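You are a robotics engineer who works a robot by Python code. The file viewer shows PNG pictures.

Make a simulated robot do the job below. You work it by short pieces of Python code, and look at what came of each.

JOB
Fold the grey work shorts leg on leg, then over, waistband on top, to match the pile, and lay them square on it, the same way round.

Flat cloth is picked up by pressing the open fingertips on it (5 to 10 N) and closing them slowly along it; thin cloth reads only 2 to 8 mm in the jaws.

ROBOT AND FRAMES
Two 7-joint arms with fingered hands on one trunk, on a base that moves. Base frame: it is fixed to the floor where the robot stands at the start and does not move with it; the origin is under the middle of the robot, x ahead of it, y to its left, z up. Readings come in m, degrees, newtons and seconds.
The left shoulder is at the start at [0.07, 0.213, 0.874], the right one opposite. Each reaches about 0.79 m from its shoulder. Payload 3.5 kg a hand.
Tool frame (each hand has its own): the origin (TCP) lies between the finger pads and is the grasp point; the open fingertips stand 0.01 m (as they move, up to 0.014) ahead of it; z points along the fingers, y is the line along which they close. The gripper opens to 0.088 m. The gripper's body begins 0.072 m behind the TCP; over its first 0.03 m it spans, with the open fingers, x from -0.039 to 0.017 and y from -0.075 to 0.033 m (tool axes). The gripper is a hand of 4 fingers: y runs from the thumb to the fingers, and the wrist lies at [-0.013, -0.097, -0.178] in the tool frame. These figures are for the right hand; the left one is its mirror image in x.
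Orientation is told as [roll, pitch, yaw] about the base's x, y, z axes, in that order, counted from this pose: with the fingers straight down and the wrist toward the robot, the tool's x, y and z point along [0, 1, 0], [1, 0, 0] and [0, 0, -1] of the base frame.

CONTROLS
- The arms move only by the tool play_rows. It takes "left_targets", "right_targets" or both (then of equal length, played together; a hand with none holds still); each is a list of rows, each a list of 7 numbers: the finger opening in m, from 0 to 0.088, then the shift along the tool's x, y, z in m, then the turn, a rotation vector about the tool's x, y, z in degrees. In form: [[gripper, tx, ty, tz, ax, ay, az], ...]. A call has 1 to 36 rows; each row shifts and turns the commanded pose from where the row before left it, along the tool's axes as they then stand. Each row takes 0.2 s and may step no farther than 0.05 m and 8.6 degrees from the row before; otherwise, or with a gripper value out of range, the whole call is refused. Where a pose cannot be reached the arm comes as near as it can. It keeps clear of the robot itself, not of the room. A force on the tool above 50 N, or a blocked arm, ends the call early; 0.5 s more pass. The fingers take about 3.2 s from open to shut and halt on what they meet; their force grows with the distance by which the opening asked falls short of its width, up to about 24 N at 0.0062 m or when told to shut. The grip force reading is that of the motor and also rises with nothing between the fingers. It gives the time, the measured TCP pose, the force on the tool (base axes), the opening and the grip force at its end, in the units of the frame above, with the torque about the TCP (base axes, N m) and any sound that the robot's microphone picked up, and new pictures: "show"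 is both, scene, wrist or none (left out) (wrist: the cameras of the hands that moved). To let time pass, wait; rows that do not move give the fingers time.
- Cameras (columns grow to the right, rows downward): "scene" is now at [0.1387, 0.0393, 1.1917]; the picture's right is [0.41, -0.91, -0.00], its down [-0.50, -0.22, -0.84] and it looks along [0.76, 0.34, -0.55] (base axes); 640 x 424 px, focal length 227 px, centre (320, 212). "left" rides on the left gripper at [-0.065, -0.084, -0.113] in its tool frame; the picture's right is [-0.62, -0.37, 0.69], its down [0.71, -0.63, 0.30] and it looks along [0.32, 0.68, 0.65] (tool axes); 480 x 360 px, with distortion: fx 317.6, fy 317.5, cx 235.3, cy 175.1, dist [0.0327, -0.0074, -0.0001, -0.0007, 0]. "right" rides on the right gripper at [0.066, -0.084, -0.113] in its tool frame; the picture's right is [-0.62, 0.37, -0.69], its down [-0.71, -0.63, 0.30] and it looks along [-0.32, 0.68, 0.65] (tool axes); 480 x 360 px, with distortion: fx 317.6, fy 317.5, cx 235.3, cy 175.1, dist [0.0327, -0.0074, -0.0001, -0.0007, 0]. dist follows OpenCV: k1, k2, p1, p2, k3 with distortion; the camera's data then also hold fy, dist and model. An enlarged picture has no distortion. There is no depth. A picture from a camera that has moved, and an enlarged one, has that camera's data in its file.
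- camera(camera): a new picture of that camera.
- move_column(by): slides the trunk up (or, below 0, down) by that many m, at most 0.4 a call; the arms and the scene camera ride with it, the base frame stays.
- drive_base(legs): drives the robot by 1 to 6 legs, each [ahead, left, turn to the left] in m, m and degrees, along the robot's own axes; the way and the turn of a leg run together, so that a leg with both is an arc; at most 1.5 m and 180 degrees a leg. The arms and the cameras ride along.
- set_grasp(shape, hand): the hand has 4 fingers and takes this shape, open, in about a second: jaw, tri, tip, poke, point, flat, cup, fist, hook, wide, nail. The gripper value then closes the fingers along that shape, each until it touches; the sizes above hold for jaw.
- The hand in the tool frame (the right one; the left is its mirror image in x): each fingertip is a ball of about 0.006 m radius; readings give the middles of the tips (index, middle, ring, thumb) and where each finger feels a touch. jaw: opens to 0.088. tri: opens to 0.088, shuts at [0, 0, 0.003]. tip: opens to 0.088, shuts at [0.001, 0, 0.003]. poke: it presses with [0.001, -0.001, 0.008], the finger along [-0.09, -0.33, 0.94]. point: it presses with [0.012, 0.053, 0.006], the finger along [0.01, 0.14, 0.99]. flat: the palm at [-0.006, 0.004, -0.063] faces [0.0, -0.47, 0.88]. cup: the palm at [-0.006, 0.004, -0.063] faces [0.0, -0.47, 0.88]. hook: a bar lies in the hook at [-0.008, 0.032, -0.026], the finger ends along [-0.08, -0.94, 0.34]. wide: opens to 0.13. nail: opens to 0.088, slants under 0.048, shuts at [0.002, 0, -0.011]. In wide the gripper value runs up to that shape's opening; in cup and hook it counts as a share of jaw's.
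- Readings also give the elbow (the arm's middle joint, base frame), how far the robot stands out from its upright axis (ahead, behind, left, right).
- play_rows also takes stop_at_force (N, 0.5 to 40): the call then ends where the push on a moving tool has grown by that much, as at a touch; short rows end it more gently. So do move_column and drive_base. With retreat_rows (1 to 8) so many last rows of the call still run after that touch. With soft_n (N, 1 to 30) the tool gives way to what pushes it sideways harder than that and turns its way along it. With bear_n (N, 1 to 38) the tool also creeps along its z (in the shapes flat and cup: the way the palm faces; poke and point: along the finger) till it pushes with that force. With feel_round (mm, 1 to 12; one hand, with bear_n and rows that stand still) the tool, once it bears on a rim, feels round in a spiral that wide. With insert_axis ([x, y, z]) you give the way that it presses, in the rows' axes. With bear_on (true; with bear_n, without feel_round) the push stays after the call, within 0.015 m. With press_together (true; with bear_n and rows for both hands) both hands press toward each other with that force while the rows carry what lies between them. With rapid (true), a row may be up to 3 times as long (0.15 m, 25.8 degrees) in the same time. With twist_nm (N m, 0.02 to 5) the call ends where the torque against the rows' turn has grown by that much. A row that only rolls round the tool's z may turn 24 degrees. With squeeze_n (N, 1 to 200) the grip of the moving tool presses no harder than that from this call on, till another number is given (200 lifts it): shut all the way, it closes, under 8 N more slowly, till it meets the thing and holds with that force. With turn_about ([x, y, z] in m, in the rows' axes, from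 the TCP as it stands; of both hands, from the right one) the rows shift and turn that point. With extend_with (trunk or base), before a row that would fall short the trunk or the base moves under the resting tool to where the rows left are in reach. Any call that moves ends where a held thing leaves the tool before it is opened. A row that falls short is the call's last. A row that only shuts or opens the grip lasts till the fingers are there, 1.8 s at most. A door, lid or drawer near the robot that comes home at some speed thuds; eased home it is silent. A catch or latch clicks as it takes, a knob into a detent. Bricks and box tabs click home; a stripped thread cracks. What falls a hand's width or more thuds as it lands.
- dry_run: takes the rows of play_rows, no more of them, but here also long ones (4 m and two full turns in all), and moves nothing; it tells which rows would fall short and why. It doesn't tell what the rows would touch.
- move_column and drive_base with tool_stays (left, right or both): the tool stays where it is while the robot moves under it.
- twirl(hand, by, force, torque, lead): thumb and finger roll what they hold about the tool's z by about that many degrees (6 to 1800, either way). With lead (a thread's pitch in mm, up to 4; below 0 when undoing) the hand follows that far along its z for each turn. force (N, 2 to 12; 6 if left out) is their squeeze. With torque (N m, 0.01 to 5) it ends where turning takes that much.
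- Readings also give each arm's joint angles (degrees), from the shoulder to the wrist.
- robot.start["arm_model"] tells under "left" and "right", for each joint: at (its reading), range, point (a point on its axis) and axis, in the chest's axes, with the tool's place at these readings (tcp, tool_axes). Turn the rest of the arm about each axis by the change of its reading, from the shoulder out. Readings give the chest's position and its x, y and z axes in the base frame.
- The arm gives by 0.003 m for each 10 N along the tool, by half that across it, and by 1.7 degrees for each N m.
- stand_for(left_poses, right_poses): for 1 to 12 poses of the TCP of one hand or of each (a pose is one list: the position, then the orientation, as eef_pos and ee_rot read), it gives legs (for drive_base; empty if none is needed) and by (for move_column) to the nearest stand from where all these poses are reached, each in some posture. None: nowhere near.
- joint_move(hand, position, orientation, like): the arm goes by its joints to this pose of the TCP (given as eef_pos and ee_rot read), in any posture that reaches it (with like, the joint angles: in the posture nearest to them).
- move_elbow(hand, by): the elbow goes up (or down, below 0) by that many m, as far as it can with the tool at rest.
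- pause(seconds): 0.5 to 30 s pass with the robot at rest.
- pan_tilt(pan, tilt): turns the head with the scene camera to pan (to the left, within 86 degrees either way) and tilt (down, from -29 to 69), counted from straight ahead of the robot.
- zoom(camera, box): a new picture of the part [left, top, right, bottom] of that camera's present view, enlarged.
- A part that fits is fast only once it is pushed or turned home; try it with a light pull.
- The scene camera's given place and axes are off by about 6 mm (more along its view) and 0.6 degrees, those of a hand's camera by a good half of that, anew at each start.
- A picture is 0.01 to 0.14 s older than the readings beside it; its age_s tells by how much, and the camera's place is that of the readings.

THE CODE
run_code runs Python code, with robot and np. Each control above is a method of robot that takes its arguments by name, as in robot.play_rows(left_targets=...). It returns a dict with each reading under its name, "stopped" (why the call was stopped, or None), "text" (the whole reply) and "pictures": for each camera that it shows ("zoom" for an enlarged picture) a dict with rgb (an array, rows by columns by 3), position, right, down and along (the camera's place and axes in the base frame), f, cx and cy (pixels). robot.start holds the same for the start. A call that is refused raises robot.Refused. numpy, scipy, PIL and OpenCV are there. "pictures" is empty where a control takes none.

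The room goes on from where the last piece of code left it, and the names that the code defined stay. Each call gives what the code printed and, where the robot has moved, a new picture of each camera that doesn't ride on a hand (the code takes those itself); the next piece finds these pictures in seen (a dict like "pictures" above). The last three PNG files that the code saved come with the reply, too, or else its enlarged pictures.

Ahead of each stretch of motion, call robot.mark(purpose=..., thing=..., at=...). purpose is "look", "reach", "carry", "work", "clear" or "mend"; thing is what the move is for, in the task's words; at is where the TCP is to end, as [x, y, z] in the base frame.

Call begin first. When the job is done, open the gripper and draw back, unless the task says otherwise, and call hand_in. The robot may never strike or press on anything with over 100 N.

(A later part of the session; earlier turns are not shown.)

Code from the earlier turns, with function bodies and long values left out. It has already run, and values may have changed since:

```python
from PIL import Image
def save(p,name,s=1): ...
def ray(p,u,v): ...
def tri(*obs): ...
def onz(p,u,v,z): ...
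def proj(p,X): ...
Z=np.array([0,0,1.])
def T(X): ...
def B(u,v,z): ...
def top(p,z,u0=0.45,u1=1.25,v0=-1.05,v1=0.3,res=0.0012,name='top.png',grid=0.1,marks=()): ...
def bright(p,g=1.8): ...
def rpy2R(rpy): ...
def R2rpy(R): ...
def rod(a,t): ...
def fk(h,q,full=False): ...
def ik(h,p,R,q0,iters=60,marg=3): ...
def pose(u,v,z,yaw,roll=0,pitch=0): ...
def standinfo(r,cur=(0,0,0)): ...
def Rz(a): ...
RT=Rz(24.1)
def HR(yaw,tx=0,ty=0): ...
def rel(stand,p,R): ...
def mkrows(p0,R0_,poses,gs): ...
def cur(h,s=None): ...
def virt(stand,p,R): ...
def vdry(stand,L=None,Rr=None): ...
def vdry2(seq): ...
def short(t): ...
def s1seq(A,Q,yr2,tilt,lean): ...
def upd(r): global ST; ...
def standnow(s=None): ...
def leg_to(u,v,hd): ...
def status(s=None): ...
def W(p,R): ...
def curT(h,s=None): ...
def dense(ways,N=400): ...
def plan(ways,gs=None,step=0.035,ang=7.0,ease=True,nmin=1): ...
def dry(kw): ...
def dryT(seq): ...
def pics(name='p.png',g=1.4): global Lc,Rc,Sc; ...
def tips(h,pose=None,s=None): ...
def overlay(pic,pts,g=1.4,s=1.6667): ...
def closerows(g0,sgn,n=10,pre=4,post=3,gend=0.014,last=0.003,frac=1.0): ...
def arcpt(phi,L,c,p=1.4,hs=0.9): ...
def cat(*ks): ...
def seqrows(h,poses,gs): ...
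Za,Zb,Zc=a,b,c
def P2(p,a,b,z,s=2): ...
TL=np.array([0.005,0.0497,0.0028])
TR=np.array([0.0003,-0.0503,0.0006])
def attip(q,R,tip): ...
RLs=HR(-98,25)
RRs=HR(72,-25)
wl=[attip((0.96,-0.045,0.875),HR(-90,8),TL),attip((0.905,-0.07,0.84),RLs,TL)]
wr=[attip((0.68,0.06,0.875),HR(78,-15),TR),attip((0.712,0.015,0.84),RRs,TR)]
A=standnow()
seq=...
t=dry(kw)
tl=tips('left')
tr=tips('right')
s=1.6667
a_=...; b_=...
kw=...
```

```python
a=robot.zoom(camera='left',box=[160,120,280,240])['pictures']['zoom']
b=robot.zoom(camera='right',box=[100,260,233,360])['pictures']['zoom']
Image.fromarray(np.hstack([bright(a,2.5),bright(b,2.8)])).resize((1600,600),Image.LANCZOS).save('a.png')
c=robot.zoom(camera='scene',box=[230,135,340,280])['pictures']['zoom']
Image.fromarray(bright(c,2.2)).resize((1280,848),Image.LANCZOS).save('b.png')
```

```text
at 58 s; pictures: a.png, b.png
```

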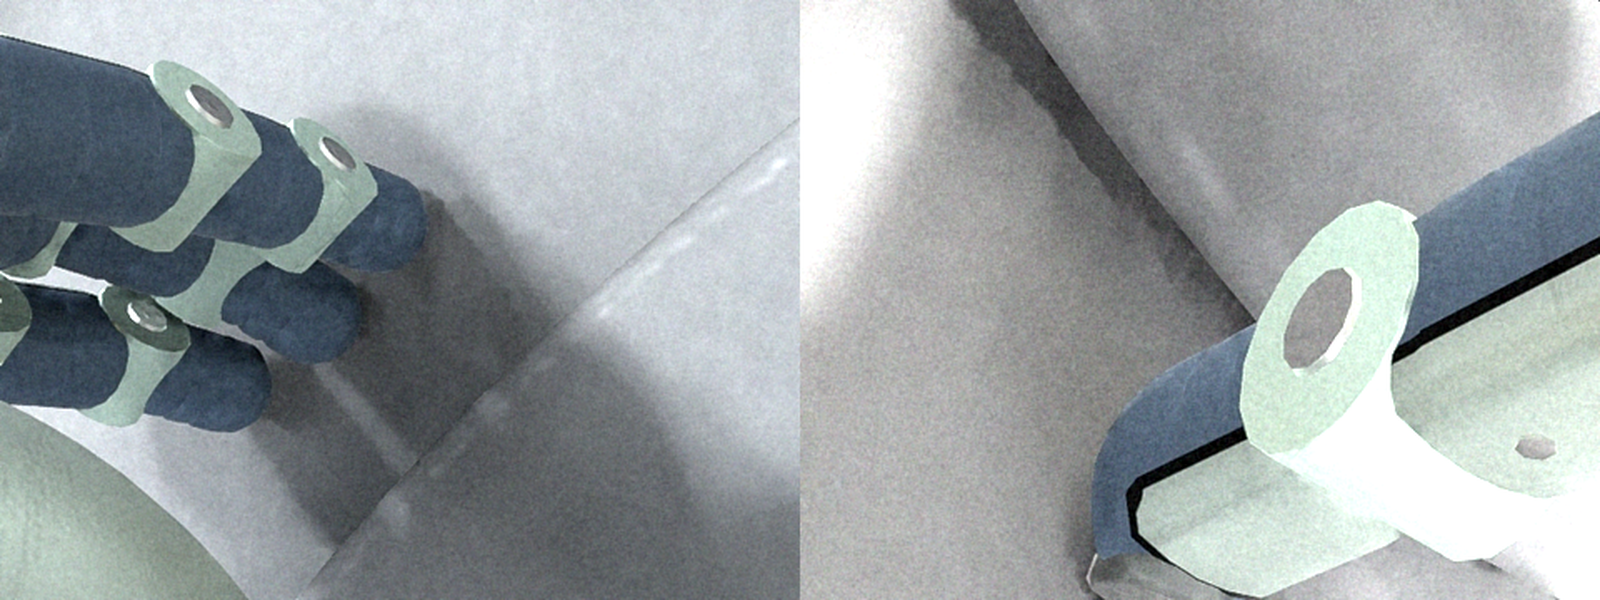

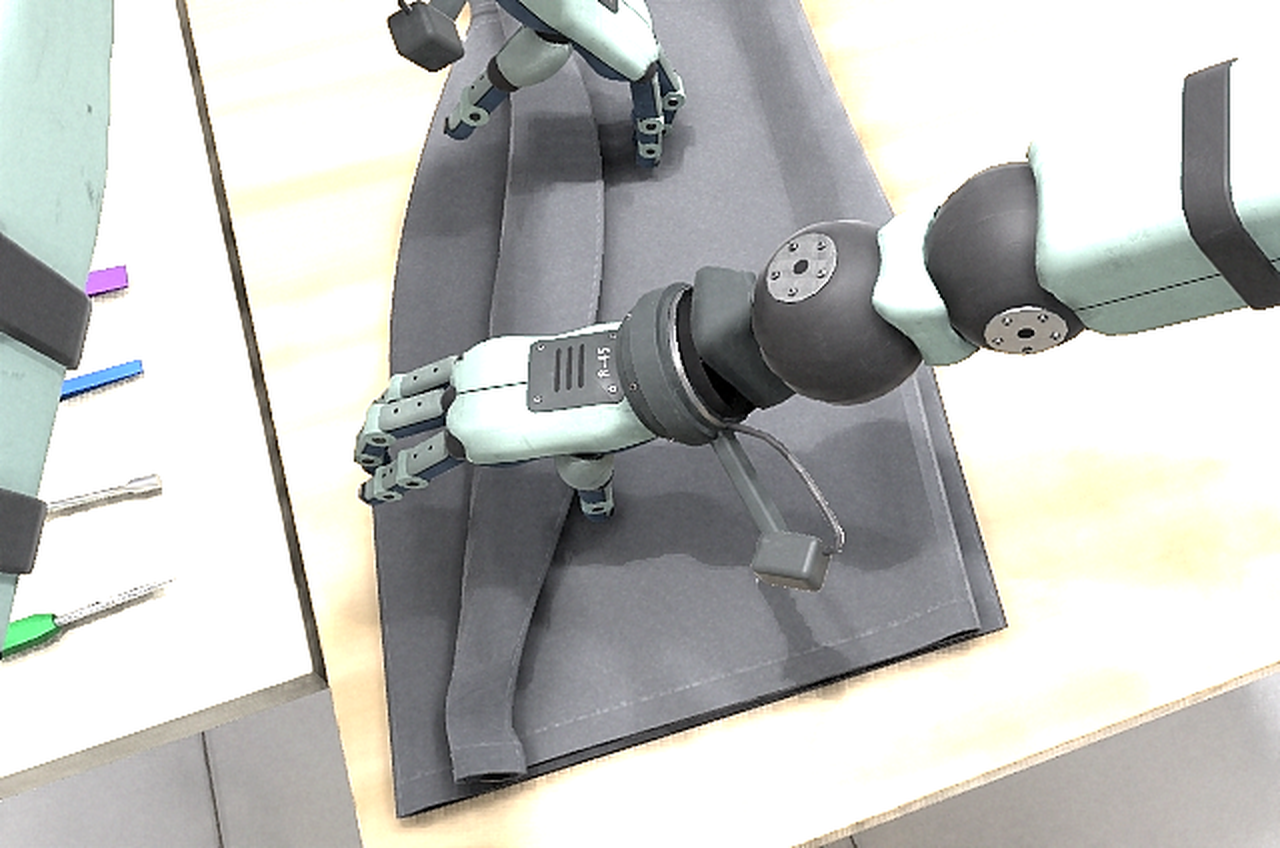

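```python
pl,Rl=curT('left');pr,Rr_=curT('right')
dl=np.array([0.25,0.968,0]);dr=np.array([0.347,0.938,0])
ss=np.array([0.002,0.007,0.015,0.025,0.035,0.045,0.055,0.065,0.074,0.08]);hz=np.array([0.0015,0.002,0.002,0.002,0.002,0.0025,0.003,0.004,0.005,0.006])
PL=[(pl+dl*a_*1.12+Z*b_,RLs) for a_,b_ in zip(ss,hz)];PR=[(pr+dr*a_*0.9+Z*b_,RRs) for a_,b_ in zip(ss,hz)]
kw=dict(left_targets=seqrows('left',PL,[0.088]*10),right_targets=seqrows('right',PR,[0.088]*10));t=dry(kw);print(t)
if t.startswith('every'):
    upd(robot.play_rows(**kw,show='none'));status();print(tips('left').round(4),tips('right').round(4))
    pics(g=1.7)
    c=robot.zoom(camera='scene',box=[200,110,370,290])['pictures']['zoom']
    Image.fromarray(bright(c,2.0)).resize((1280,848),Image.LANCZOS).save('s.png')
```

```text
every row is in reach
t 62.9 stopped None stand (np.float64(0.3211), np.float64(0.0411), -20.2, 1.1257)
left tcp [0.9303 0.0639 0.8445] rpy [ -0.2  25.  -98.1] F [-0.1 -0.1 -0.1] w 0.0805 gf 0.0 elb [0.726 0.124 1.229] q [115.8, -1.2, -16.1, 71.1, -35.3, -38.4, -59.7]
right tcp [0.7541 0.1283 0.8446] rpy [  0.1 -25.3  72.1] F [-0.  -0.3  0.6] w 0.0862 gf 0.0 elb [ 0.605 -0.255  1.123] q [92.7, -1.1, 55.8, 91.5, -6.6, -0.8, -88.5]
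[[0.919  0.0212 0.8223]
 [0.9334 0.0195 0.8207]
 [0.9468 0.0161 0.8218]
 [0.9366 0.1093 0.8649]] [[0.7628 0.1736 0.8647]
 [0.7779 0.1696 0.8641]
 [0.79   0.1643 0.8655]
 [0.7392 0.0854 0.8224]]
at 65 s; pictures: scene, p.png, s.png
```

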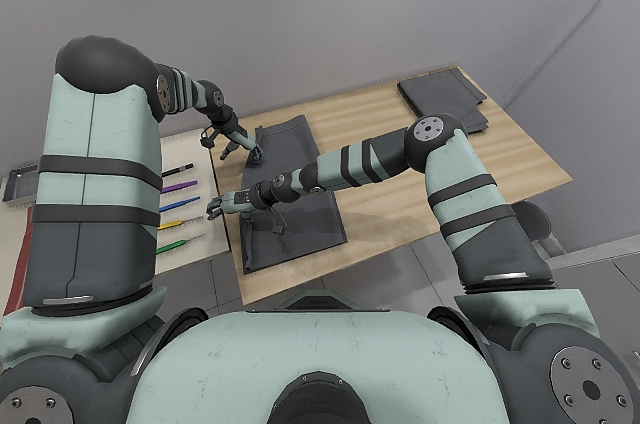

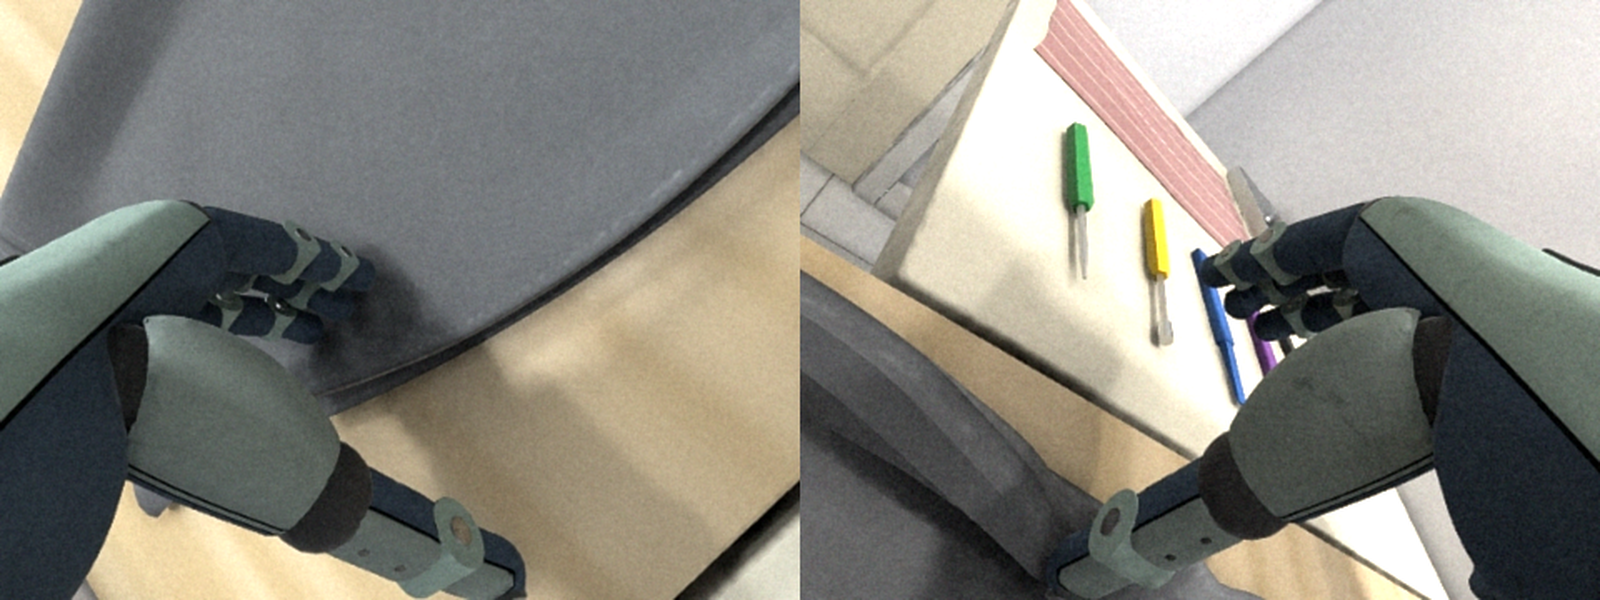

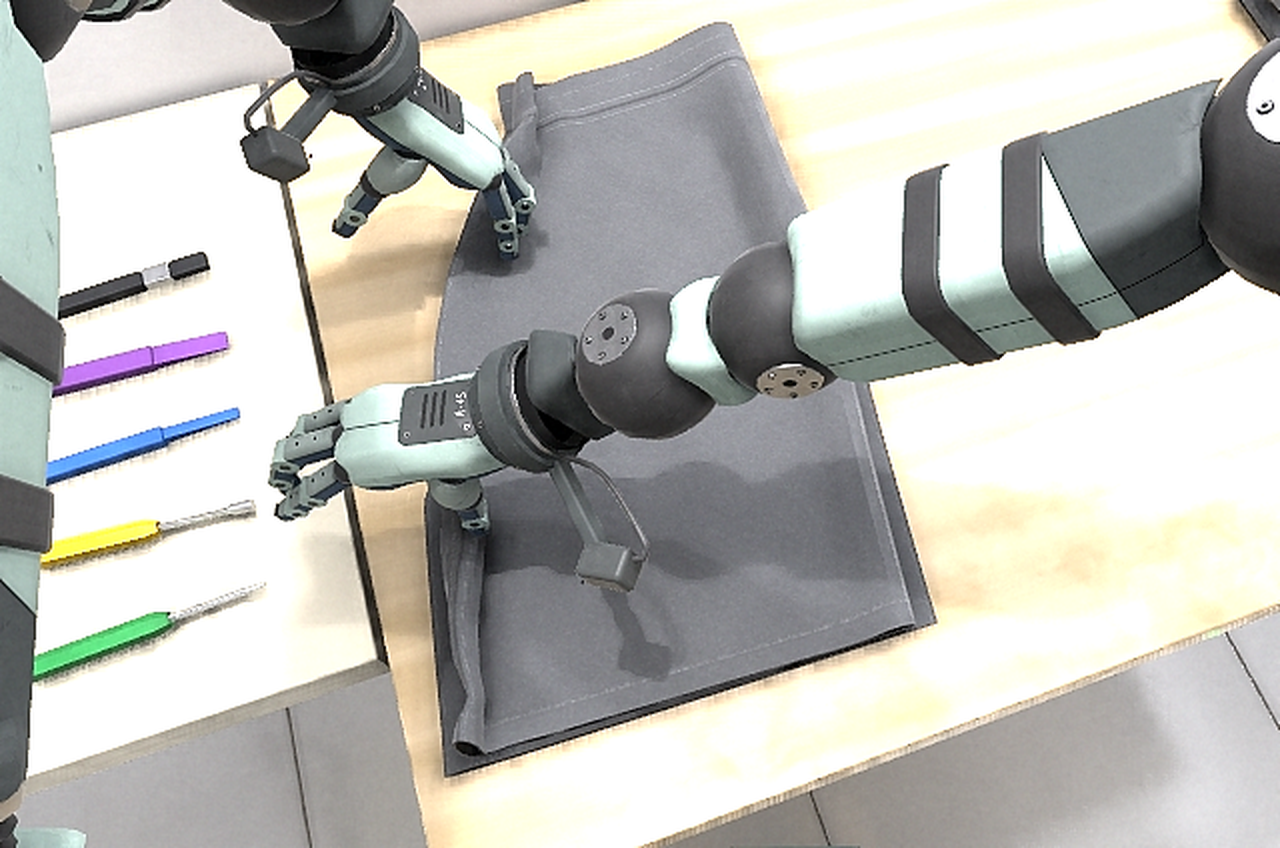

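```python
Za=robot.zoom(camera='scene',box=[220,205,330,278])['pictures']['zoom']
Zb=robot.zoom(camera='scene',box=[225,108,335,181])['pictures']['zoom']
Image.fromarray(bright(Za,2.0)).resize((1280,848),Image.LANCZOS).save('a.png')
Image.fromarray(bright(Zb,2.0)).resize((1280,848),Image.LANCZOS).save('b.png')
a_,b_=proj(Zb,np.array([RT@q for q in tips('left')]));print((a_*2).round(),(b_*2).round())
a_,b_=proj(Za,np.array([RT@q for q in tips('right')]));print((a_*2).round(),(b_*2).round())
```

```text
[427. 422. 422.  33.] [651. 613. 570. 590.]
[-58. -50. -37. 402.] [127.  66.  11. 170.]
at 67 s; pictures: a.png, b.png
```

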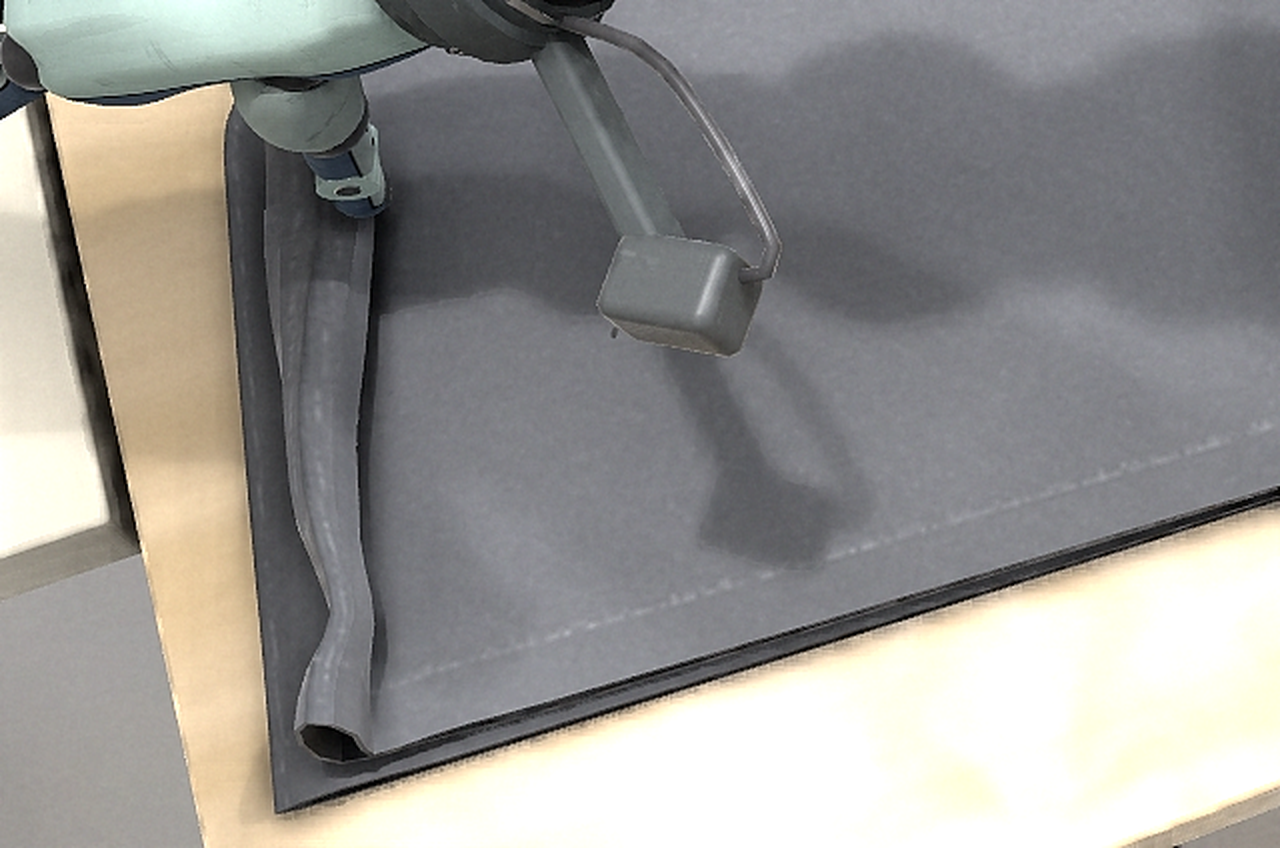

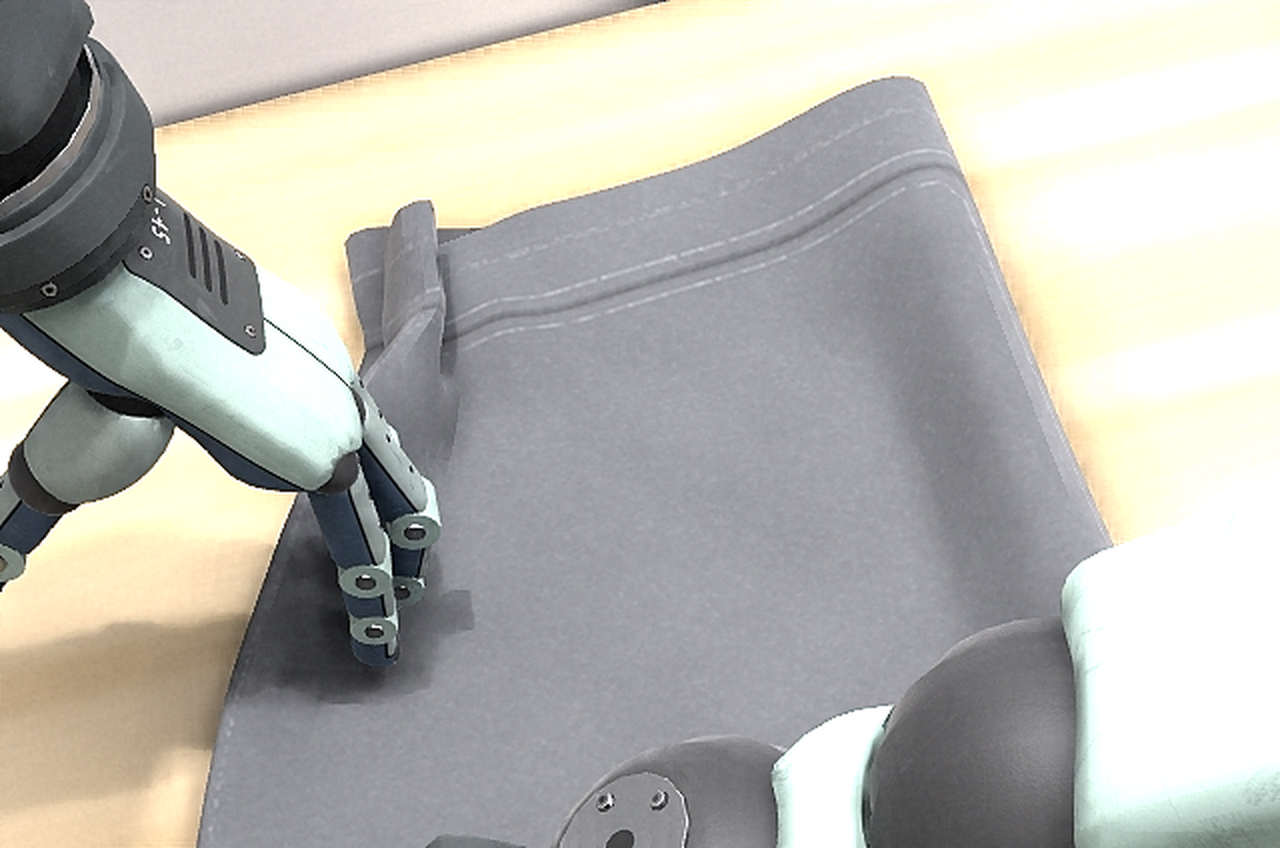

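```python
for a_,b_,z in [(415,203,0.85),(445,290,0.835),(440,370,0.825),(347,243,0.822)]: print('wb',P2(Zb,a_,b_,z))
for a_,b_ in [(372,225),(357,440),(373,640),(372,750),(297,735)]: print('hem',P2(Za,a_,b_,0.82))
print('LO',P2(Za,277,812,0.806))
TI=np.array([0.0,0.0495,0.0025])
for RL2 in (HR(-85,18,0),HR(-85,18,-12),HR(-85,18,12),HR(-75,18,-12),HR(-75,18,12)):
    wl=[attip((0.97,-0.02,0.833),HR(-92,22),TI),attip((1.02,-0.052,0.835),RL2,TI),attip((1.032,-0.03,0.835),RL2,TI),attip((1.036,0.0,0.843),RL2,TI),attip((1.036,0.022,0.866),RL2,TI)]
    RR2=HR(76,-25)
    wr=[attip((0.70,0.084,0.825),RRs,TR),attip((0.658,0.098,0.824),RR2,TR),attip((0.652,0.122,0.824),RR2,TR),attip((0.657,0.147,0.831),RR2,TR),attip((0.662,0.165,0.852),RR2,TR)]
    kw=plan({'left':wl,'right':wr},{'left':0.088,'right':0.088},step=0.014,ang=5);print(RL2[:,2].round(2),len(kw['left_targets']),dry(kw))
```

```text
wb [ 1.051 -0.014  0.85 ]
wb [ 1.031 -0.014  0.835]
wb [ 1.013 -0.006  0.825]
wb [1.073 0.008 0.822]
hem [0.729 0.096 0.82 ]
hem [0.678 0.111 0.82 ]
hem [0.631 0.118 0.82 ]
hem [0.608 0.123 0.82 ]
hem [0.616 0.138 0.82 ]
LO [0.606 0.149 0.806]
[-0.03  0.31 -0.95] 17 left hand would fall short: row 10 (row 10: the arm is stretched; short by 0.009 m and 1.0 degrees
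[-0.23  0.28 -0.93] 17 left hand would fall short: row 8, 9, 10 (row 8: the arm is stretched; short by 0.008 m and 2.0 degrees
[ 0.18  0.32 -0.93] 17 every row is in reach
[-0.28  0.24 -0.93] 18 left hand would fall short: row 9, 10, 11, 13 (row 9: the arm is stretched; short by 0.007 m and 3.0 degrees
[ 0.12  0.35 -0.93] 17 every row is in reach
at 69 s; pictures: scene
```

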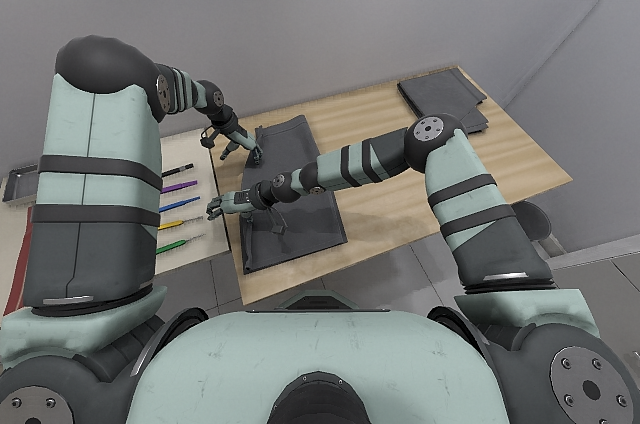

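```python
RL2=HR(-85,18,10)
wl=[attip((0.97,-0.02,0.833),HR(-92,22,5),TI),attip((1.02,-0.052,0.834),RL2,TI),attip((1.03,-0.03,0.834),RL2,TI),attip((1.033,-0.002,0.841),RL2,TI),attip((1.034,0.02,0.864),RL2,TI)]
kw=plan({'left':wl,'right':wr},{'left':0.088,'right':0.088},step=0.014,ang=5);t=dry(kw);print(t)
if t.startswith('every'):
    upd(robot.play_rows(**kw,show='none'));status();print(tips('left').round(4),tips('right').round(4))
    pics(g=1.7)
    c=robot.zoom(camera='scene',box=[200,110,370,290])['pictures']['zoom']
    Image.fromarray(bright(c,2.0)).resize((1280,848),Image.LANCZOS).save('s.png')
```

```text
every row is in reach
t 75.7 stopped None stand (np.float64(0.3211), np.float64(0.0411), -20.2, 1.1256)
left tcp [1.0291 0.0649 0.8817] rpy [ 10.3  18.4 -85. ] F [ 0.   0.  -0.2] w 0.0805 gf 0.1 elb [0.748 0.165 1.196] q [109.5, 8.2, -10.4, 47.9, -32.4, -42.9, -53.9]
right tcp [0.6734 0.2089 0.8737] rpy [  0.3 -24.7  76.1] F [-0.  -0.3  0.4] w 0.0862 gf 0.1 elb [ 0.612 -0.208  1.139] q [95.4, -10.0, 62.2, 101.0, -0.2, 11.6, -83.5]
[[1.0283 0.0189 0.8638]
 [1.0429 0.0195 0.8647]
 [1.0563 0.0185 0.8683]
 [1.025  0.1126 0.8967]] [[0.6789 0.255  0.8933]
 [0.6943 0.2521 0.8927]
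 [0.7068 0.2476 0.8941]
 [0.6615 0.1649 0.852 ]]
at 77 s; pictures: scene, p.png, s.png
```

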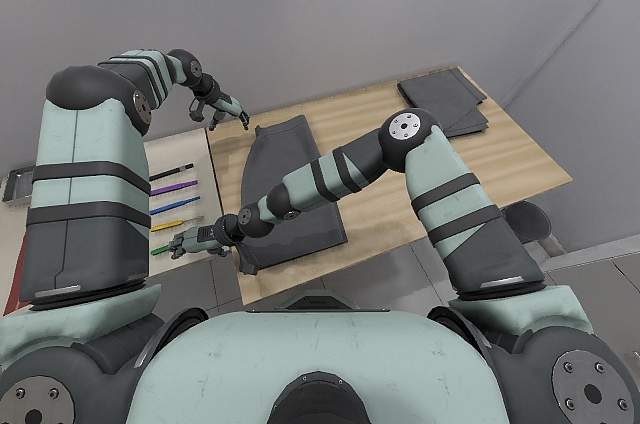

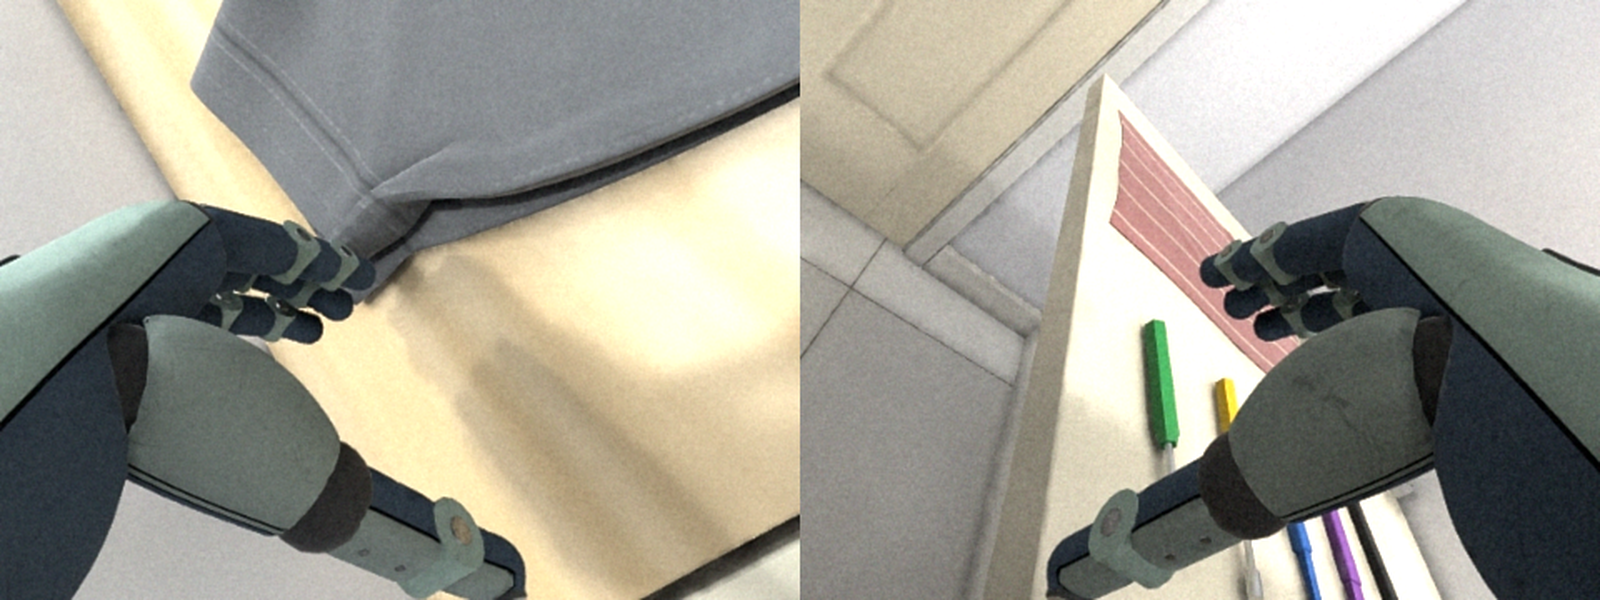

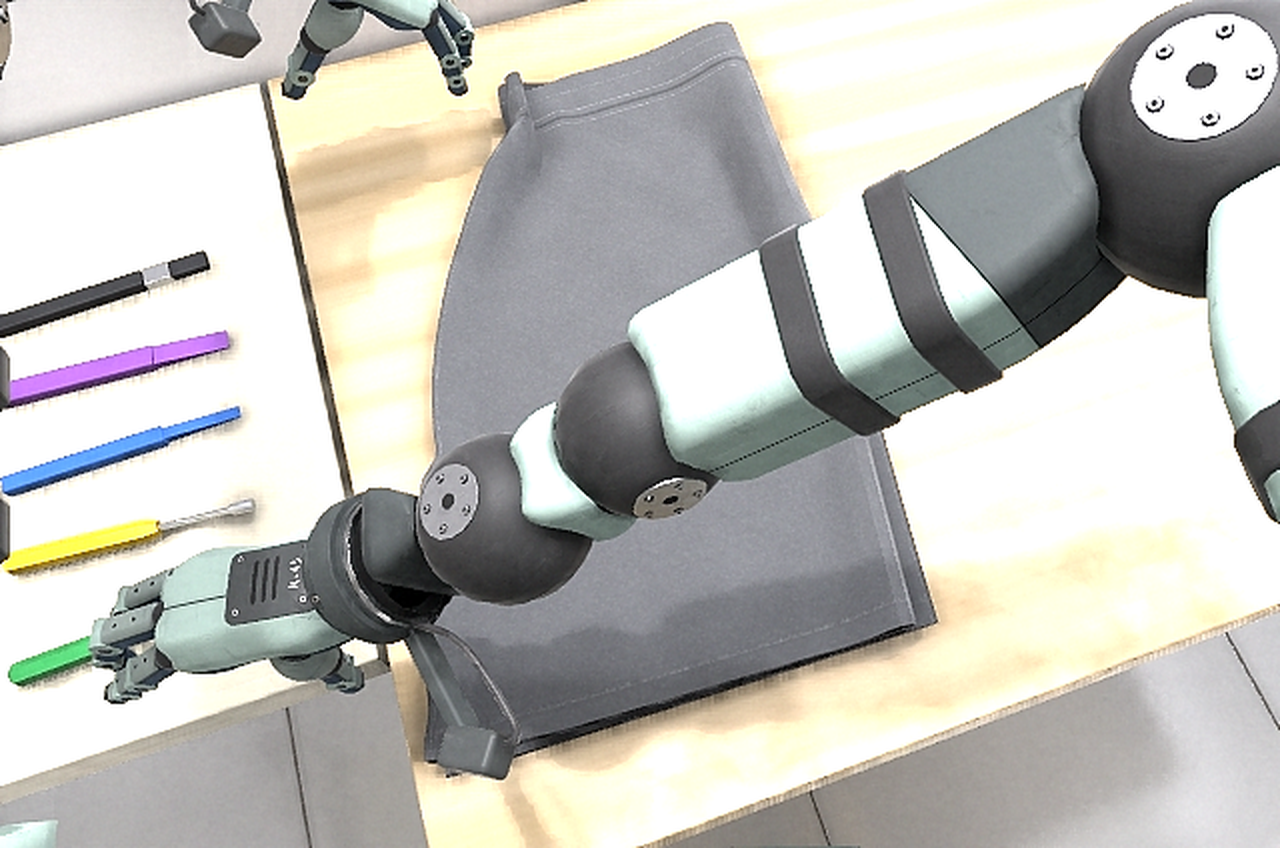

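```python
Za=robot.zoom(camera='scene',box=[220,205,360,298])['pictures']['zoom']
Zb=robot.zoom(camera='scene',box=[235,105,325,165])['pictures']['zoom']
Zc=robot.zoom(camera='left',box=[100,0,366,200])['pictures']['zoom']
Image.fromarray(bright(Za,2.0)).resize((1280,848),Image.LANCZOS).save('a.png')
Image.fromarray(bright(Zb,2.0)).resize((1280,848),Image.LANCZOS).save('b.png')
Image.fromarray(bright(Zc,1.8)).resize((1200,900),Image.LANCZOS).save('c.png')
```

```text
at 80 s; pictures: a.png, b.png, c.png
```

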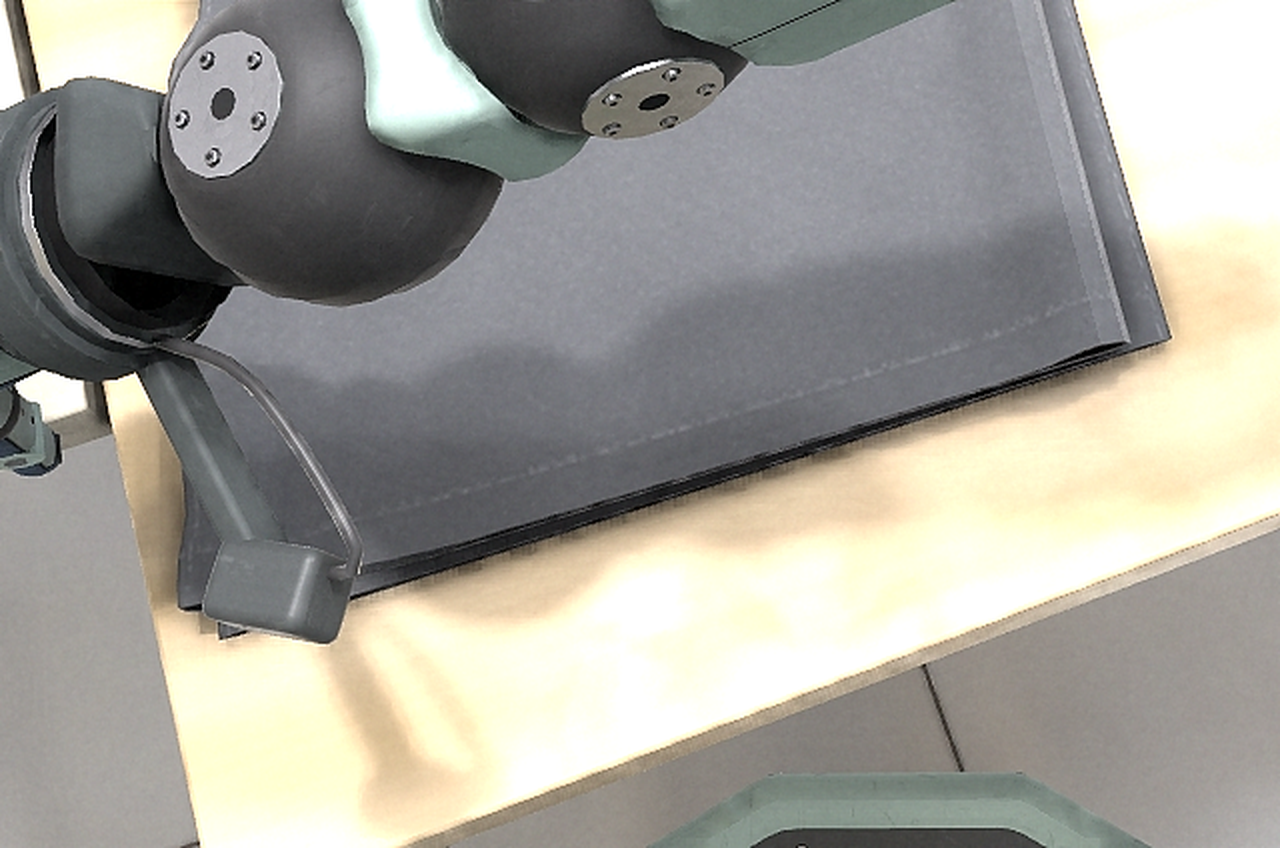

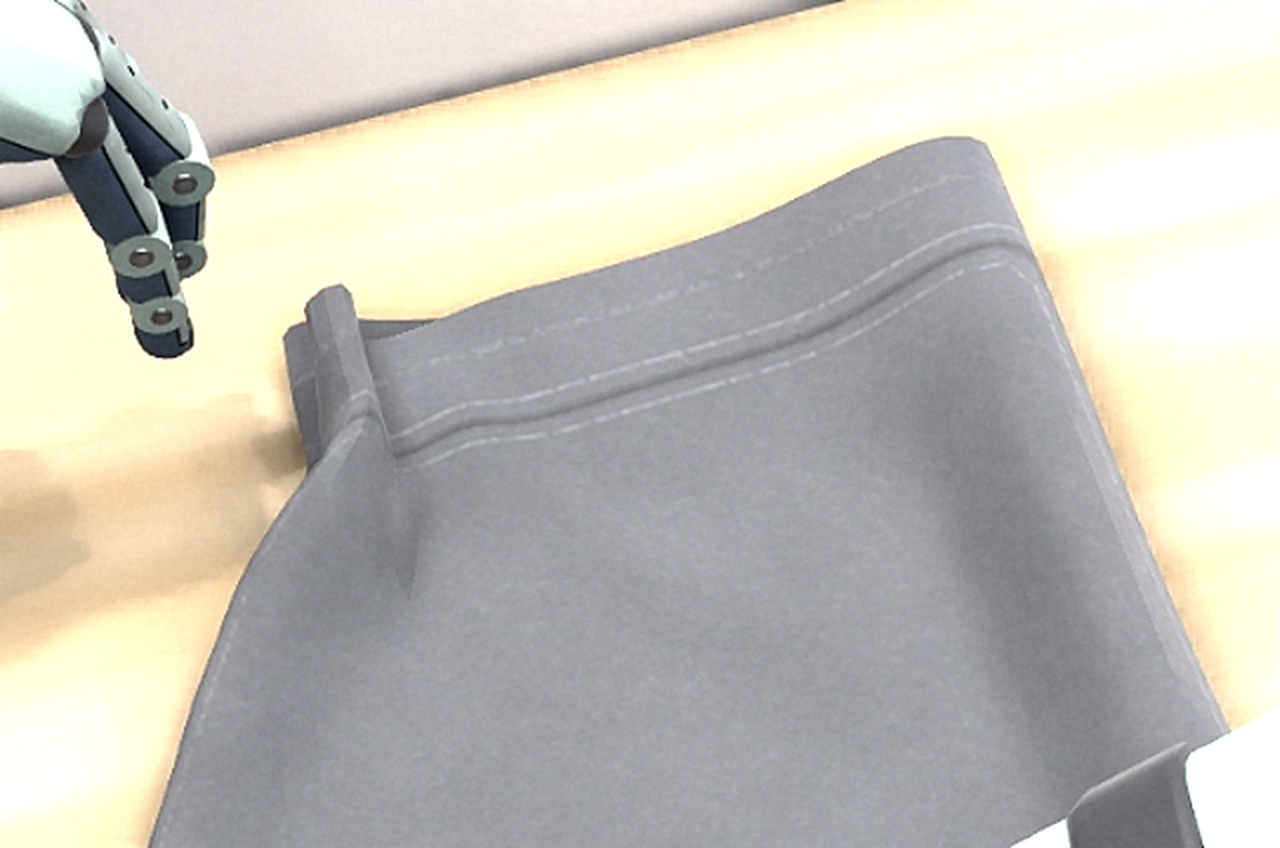

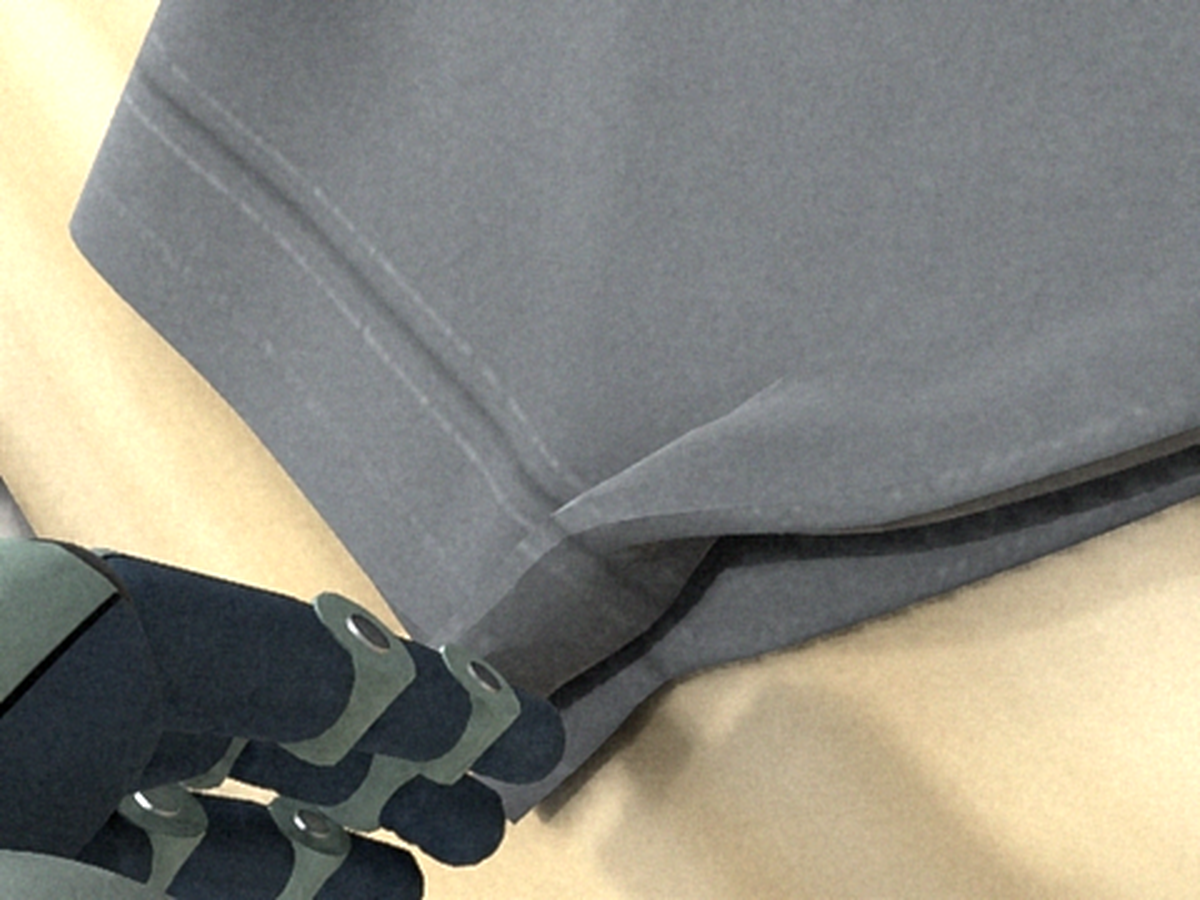

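```python
for n,(p_,a_,b_,z) in dict(wbL=(Zb,287,330,0.82),wbmid=(Zb,620,265,0.813),wbmid2=(Zb,730,232,0.815),wbR=(Zb,985,142,0.828),seamR=(Zb,1035,255,0.82),foldR=(Zb,1225,730,0.815),LI=(Za,1170,338,0.805),LIt=(Za,1128,343,0.81),LO=(Za,220,638,0.805),LOt=(Za,180,608,0.81),edge1=(Za,1280,515,0.803),edge2=(Za,400,847,0.803)).items(): print(n,P2(p_,a_,b_,z))
for a_,b_,z in [(75,235,0.828),(235,405,0.815),(410,635,0.815),(512,822,0.812)]: print('L',P2(Zc,a_,b_,z,2.5))
cz=standnow()[3]
def s2seq(S,S2_,vl,vr,toe,roll=0,tilt=30):
    def hp(u,z,tx): return ((u,vl,z),HR(-toe,tx,roll)),((u,vr,z),HR(toe,tx,-roll))
    return [(S,((1.0,0.08,0.93),HR(-50)),((0.85,-0.1,0.95),HR(50))),(S,)+hp(1.06,0.87,0),(S,)+hp(1.06,0.815,0),(S,)+hp(1.035,0.815,0),(S,)+hp(0.93,0.92,-5),(S,)+hp(0.81,1.02,-10),(S2_,)+hp(0.81,1.02,-10),(S2_,)+hp(0.7,0.95,-20),(S2_,)+hp(0.595,0.84,-tilt),(S2_,)+hp(0.52,0.84,0)]
print(HR(0,-30)[:,2],HR(0,0,10)[:,2])
for ub in (0.365,0.38):
  for sep in (0.11,0.13):
    for toe,roll in ((10,0),(20,0),(10,8),(10,-8),(25,0)):
        print(ub,sep,toe,roll,dryT(s2seq((ub,-0.09,0,cz),(0.15,-0.09,0,cz),-0.095+sep/2,-0.095-sep/2,toe,roll)))
```

```text
wbL [1.077 0.007 0.82 ]
wbmid [ 1.078 -0.076  0.813]
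wbmid2 [ 1.077 -0.105  0.815]
wbR [ 1.071 -0.171  0.828]
seamR [ 1.038 -0.172  0.82 ]
foldR [ 0.888 -0.167  0.815]
LI [ 0.595 -0.137  0.805]
LIt [ 0.596 -0.123  0.81 ]
LO [0.606 0.149 0.805]
LOt [0.616 0.156 0.81 ]
edge1 [ 0.535 -0.146  0.803]
edge2 [0.535 0.115 0.803]
L [ 1.07  -0.181  0.828]
L [ 1.072 -0.124  0.815]
L [ 1.071 -0.05   0.815]
L [ 1.079 -0.009  0.812]
[ 0.5        0.        -0.8660254] [ 0.          0.17364818 -0.98480775]
0.365 0.11 10 0 left hand would fall short: row 9, 10 (row 9: joint 2, 5 at its end (1 is at the shoulder); short by 0.027 m and 2.0 degrees; the last pose is in reach with the trunk moved by -0.25 m | right hand would fall short: row 9, 10 (row 9: the arm would meet the other arm; short by 0.042 m and 2.0 degrees
0.365 0.11 20 0 right hand would fall short: row 10 (row 10: the arm can't take that pose from this posture; short by 0.053 m and 21.0 degrees
0.365 0.11 10 8 left hand would fall short: row 9, 10 (row 9: the arm would meet the robot's body; short by 0.096 m and 6.0 degrees; the last pose is in reach with the trunk moved by -0.25 m | right hand would fall short: row 9, 10 (row 9: the arm would meet the other arm; short by 0.096 m and 6.0 degrees
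0.365 0.11 10 -8 right hand would fall short: row 10 (row 10: the arm can't take that pose from this posture; short by 0.046 m and 18.0 degrees
0.365 0.11 25 0 left hand would fall short: row 10 (row 10: the arm can't take that pose from this posture; short by 0.053 m and 21.0 degrees; the last pose is in reach with the trunk moved by -0.25 m
0.365 0.13 10 0 left hand would fall short: row 9, 10 (row 9: the arm would meet the robot's body; short by 0.033 m and 2.0 degrees; the last pose is in reach with the trunk moved by -0.25 m
0.365 0.13 20 0 right hand would fall short: row 10 (row 10: the arm can't take that pose from this posture; short by 0.053 m and 21.0 degrees
0.365 0.13 10 8 left hand would fall short: row 9, 10 (row 9: the arm would meet the robot's body; short by 0.046 m and 3.0 degrees; the last pose is in reach with the trunk moved by -0.25 m | right hand would fall short: row 9, 10 (row 9: the arm would meet the other arm; short by 0.084 m and 6.0 degrees
0.365 0.13 10 -8 right hand would fall short: row 10 (row 10: the arm can't take that pose from this posture; short by 0.046 m and 18.0 degrees
0.365 0.13 25 0 every row is in reach
0.38 0.11 10 0 left hand would fall short: row 9, 10 (row 9: joint 5 at its end (1 is at the shoulder); short by 0.027 m and 2.0 degrees; the last pose is in reach with the trunk moved by -0.25 m | right hand would fall short: row 9, 10 (row 9: the arm would meet the other arm; short by 0.042 m and 2.0 degrees
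0.38 0.11 20 0 right hand would fall short: row 10 (row 10: the arm can't take that pose from this posture; short by 0.053 m and 21.0 degrees
0.38 0.11 10 8 left hand would fall short: row 9, 10 (row 9: the arm would meet the robot's body; short by 0.107 m and 7.0 degrees; the last pose is in reach with the trunk moved by -0.25 m | right hand would fall short: row 9, 10 (row 9: the arm would meet the other arm; short by 0.105 m and 7.0 degrees
0.38 0.11 10 -8 right hand would fall short: row 10 (row 10: the arm can't take that pose from this posture; short by 0.052 m and 21.0 degrees
0.38 0.11 25 0 left hand would fall short: row 10 (row 10: the arm can't take that pose from this posture; short by 0.053 m and 21.0 degrees; the last pose is in reach with the trunk moved by -0.25 m
0.38 0.13 10 0 left hand would fall short: row 9, 10 (row 9: the arm would meet the other arm; short by 0.033 m and 2.0 degrees; the last pose is in reach with the trunk moved by -0.25 m
0.38 0.13 20 0 left hand would fall short: row 10 (row 10: the arm can't take that pose from this posture; short by 0.052 m and 21.0 degrees; the last pose is in reach with the trunk moved by -0.25 m | right hand would fall short: row 10 (row 10: the arm can't take that pose from this posture; short by 0.053 m and 21.0 degrees
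0.38 0.13 10 8 left hand would fall short: row 9, 10 (row 9: the arm would meet the robot's body; short by 0.043 m and 2.0 degrees; the last pose is in reach with the trunk moved by -0.25 m | right hand would fall short: row 9, 10 (row 9: the arm would meet the other arm; short by 0.084 m and 6.0 degrees
0.38 0.13 10 -8 right hand would fall short: row 10 (row 10: the arm can't take that pose from this posture; short by 0.046 m and 18.0 degrees
0.38 0.13 25 0 every row is in reach
at 83 s; pictures: scene
```

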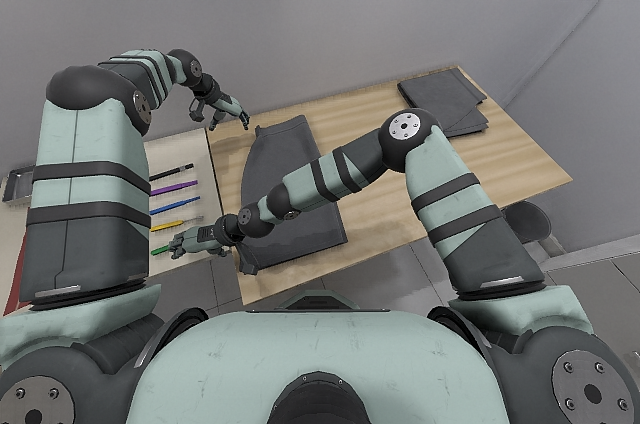

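```python
robot.mark(purpose='reach',thing='grey work shorts, waistband',at=list(B(1.055,-0.03,0.815)))
lg=leg_to(0.368,-0.095,0);print(lg)
upd(robot.drive_base(legs=[lg]));status()
pics(g=1.6)
```

```text
[0.07044051374260933, -0.12639527188601568, 20.200000000000003]
t 84.9 stopped None stand (np.float64(0.3693), np.float64(-0.0907), 0.0, 1.1253)
left tcp [1.0262 0.1698 0.8814] rpy [ 10.2  18.3 -64.9] F [-0.2 -0.1 -0.1] w 0.0805 gf 0.0 elb [0.727 0.167 1.196] q [109.6, 8.3, -10.4, 48.0, -32.5, -42.9, -53.9]
right tcp [0.6432 0.1819 0.8738] rpy [  0.4 -24.7  96.2] F [ 0.  -0.2  0.2] w 0.0862 gf 0.0 elb [ 0.728 -0.23   1.139] q [95.4, -9.9, 62.2, 101.0, -0.2, 11.6, -83.5]
at 85 s; pictures: scene, p.png, s.png
```

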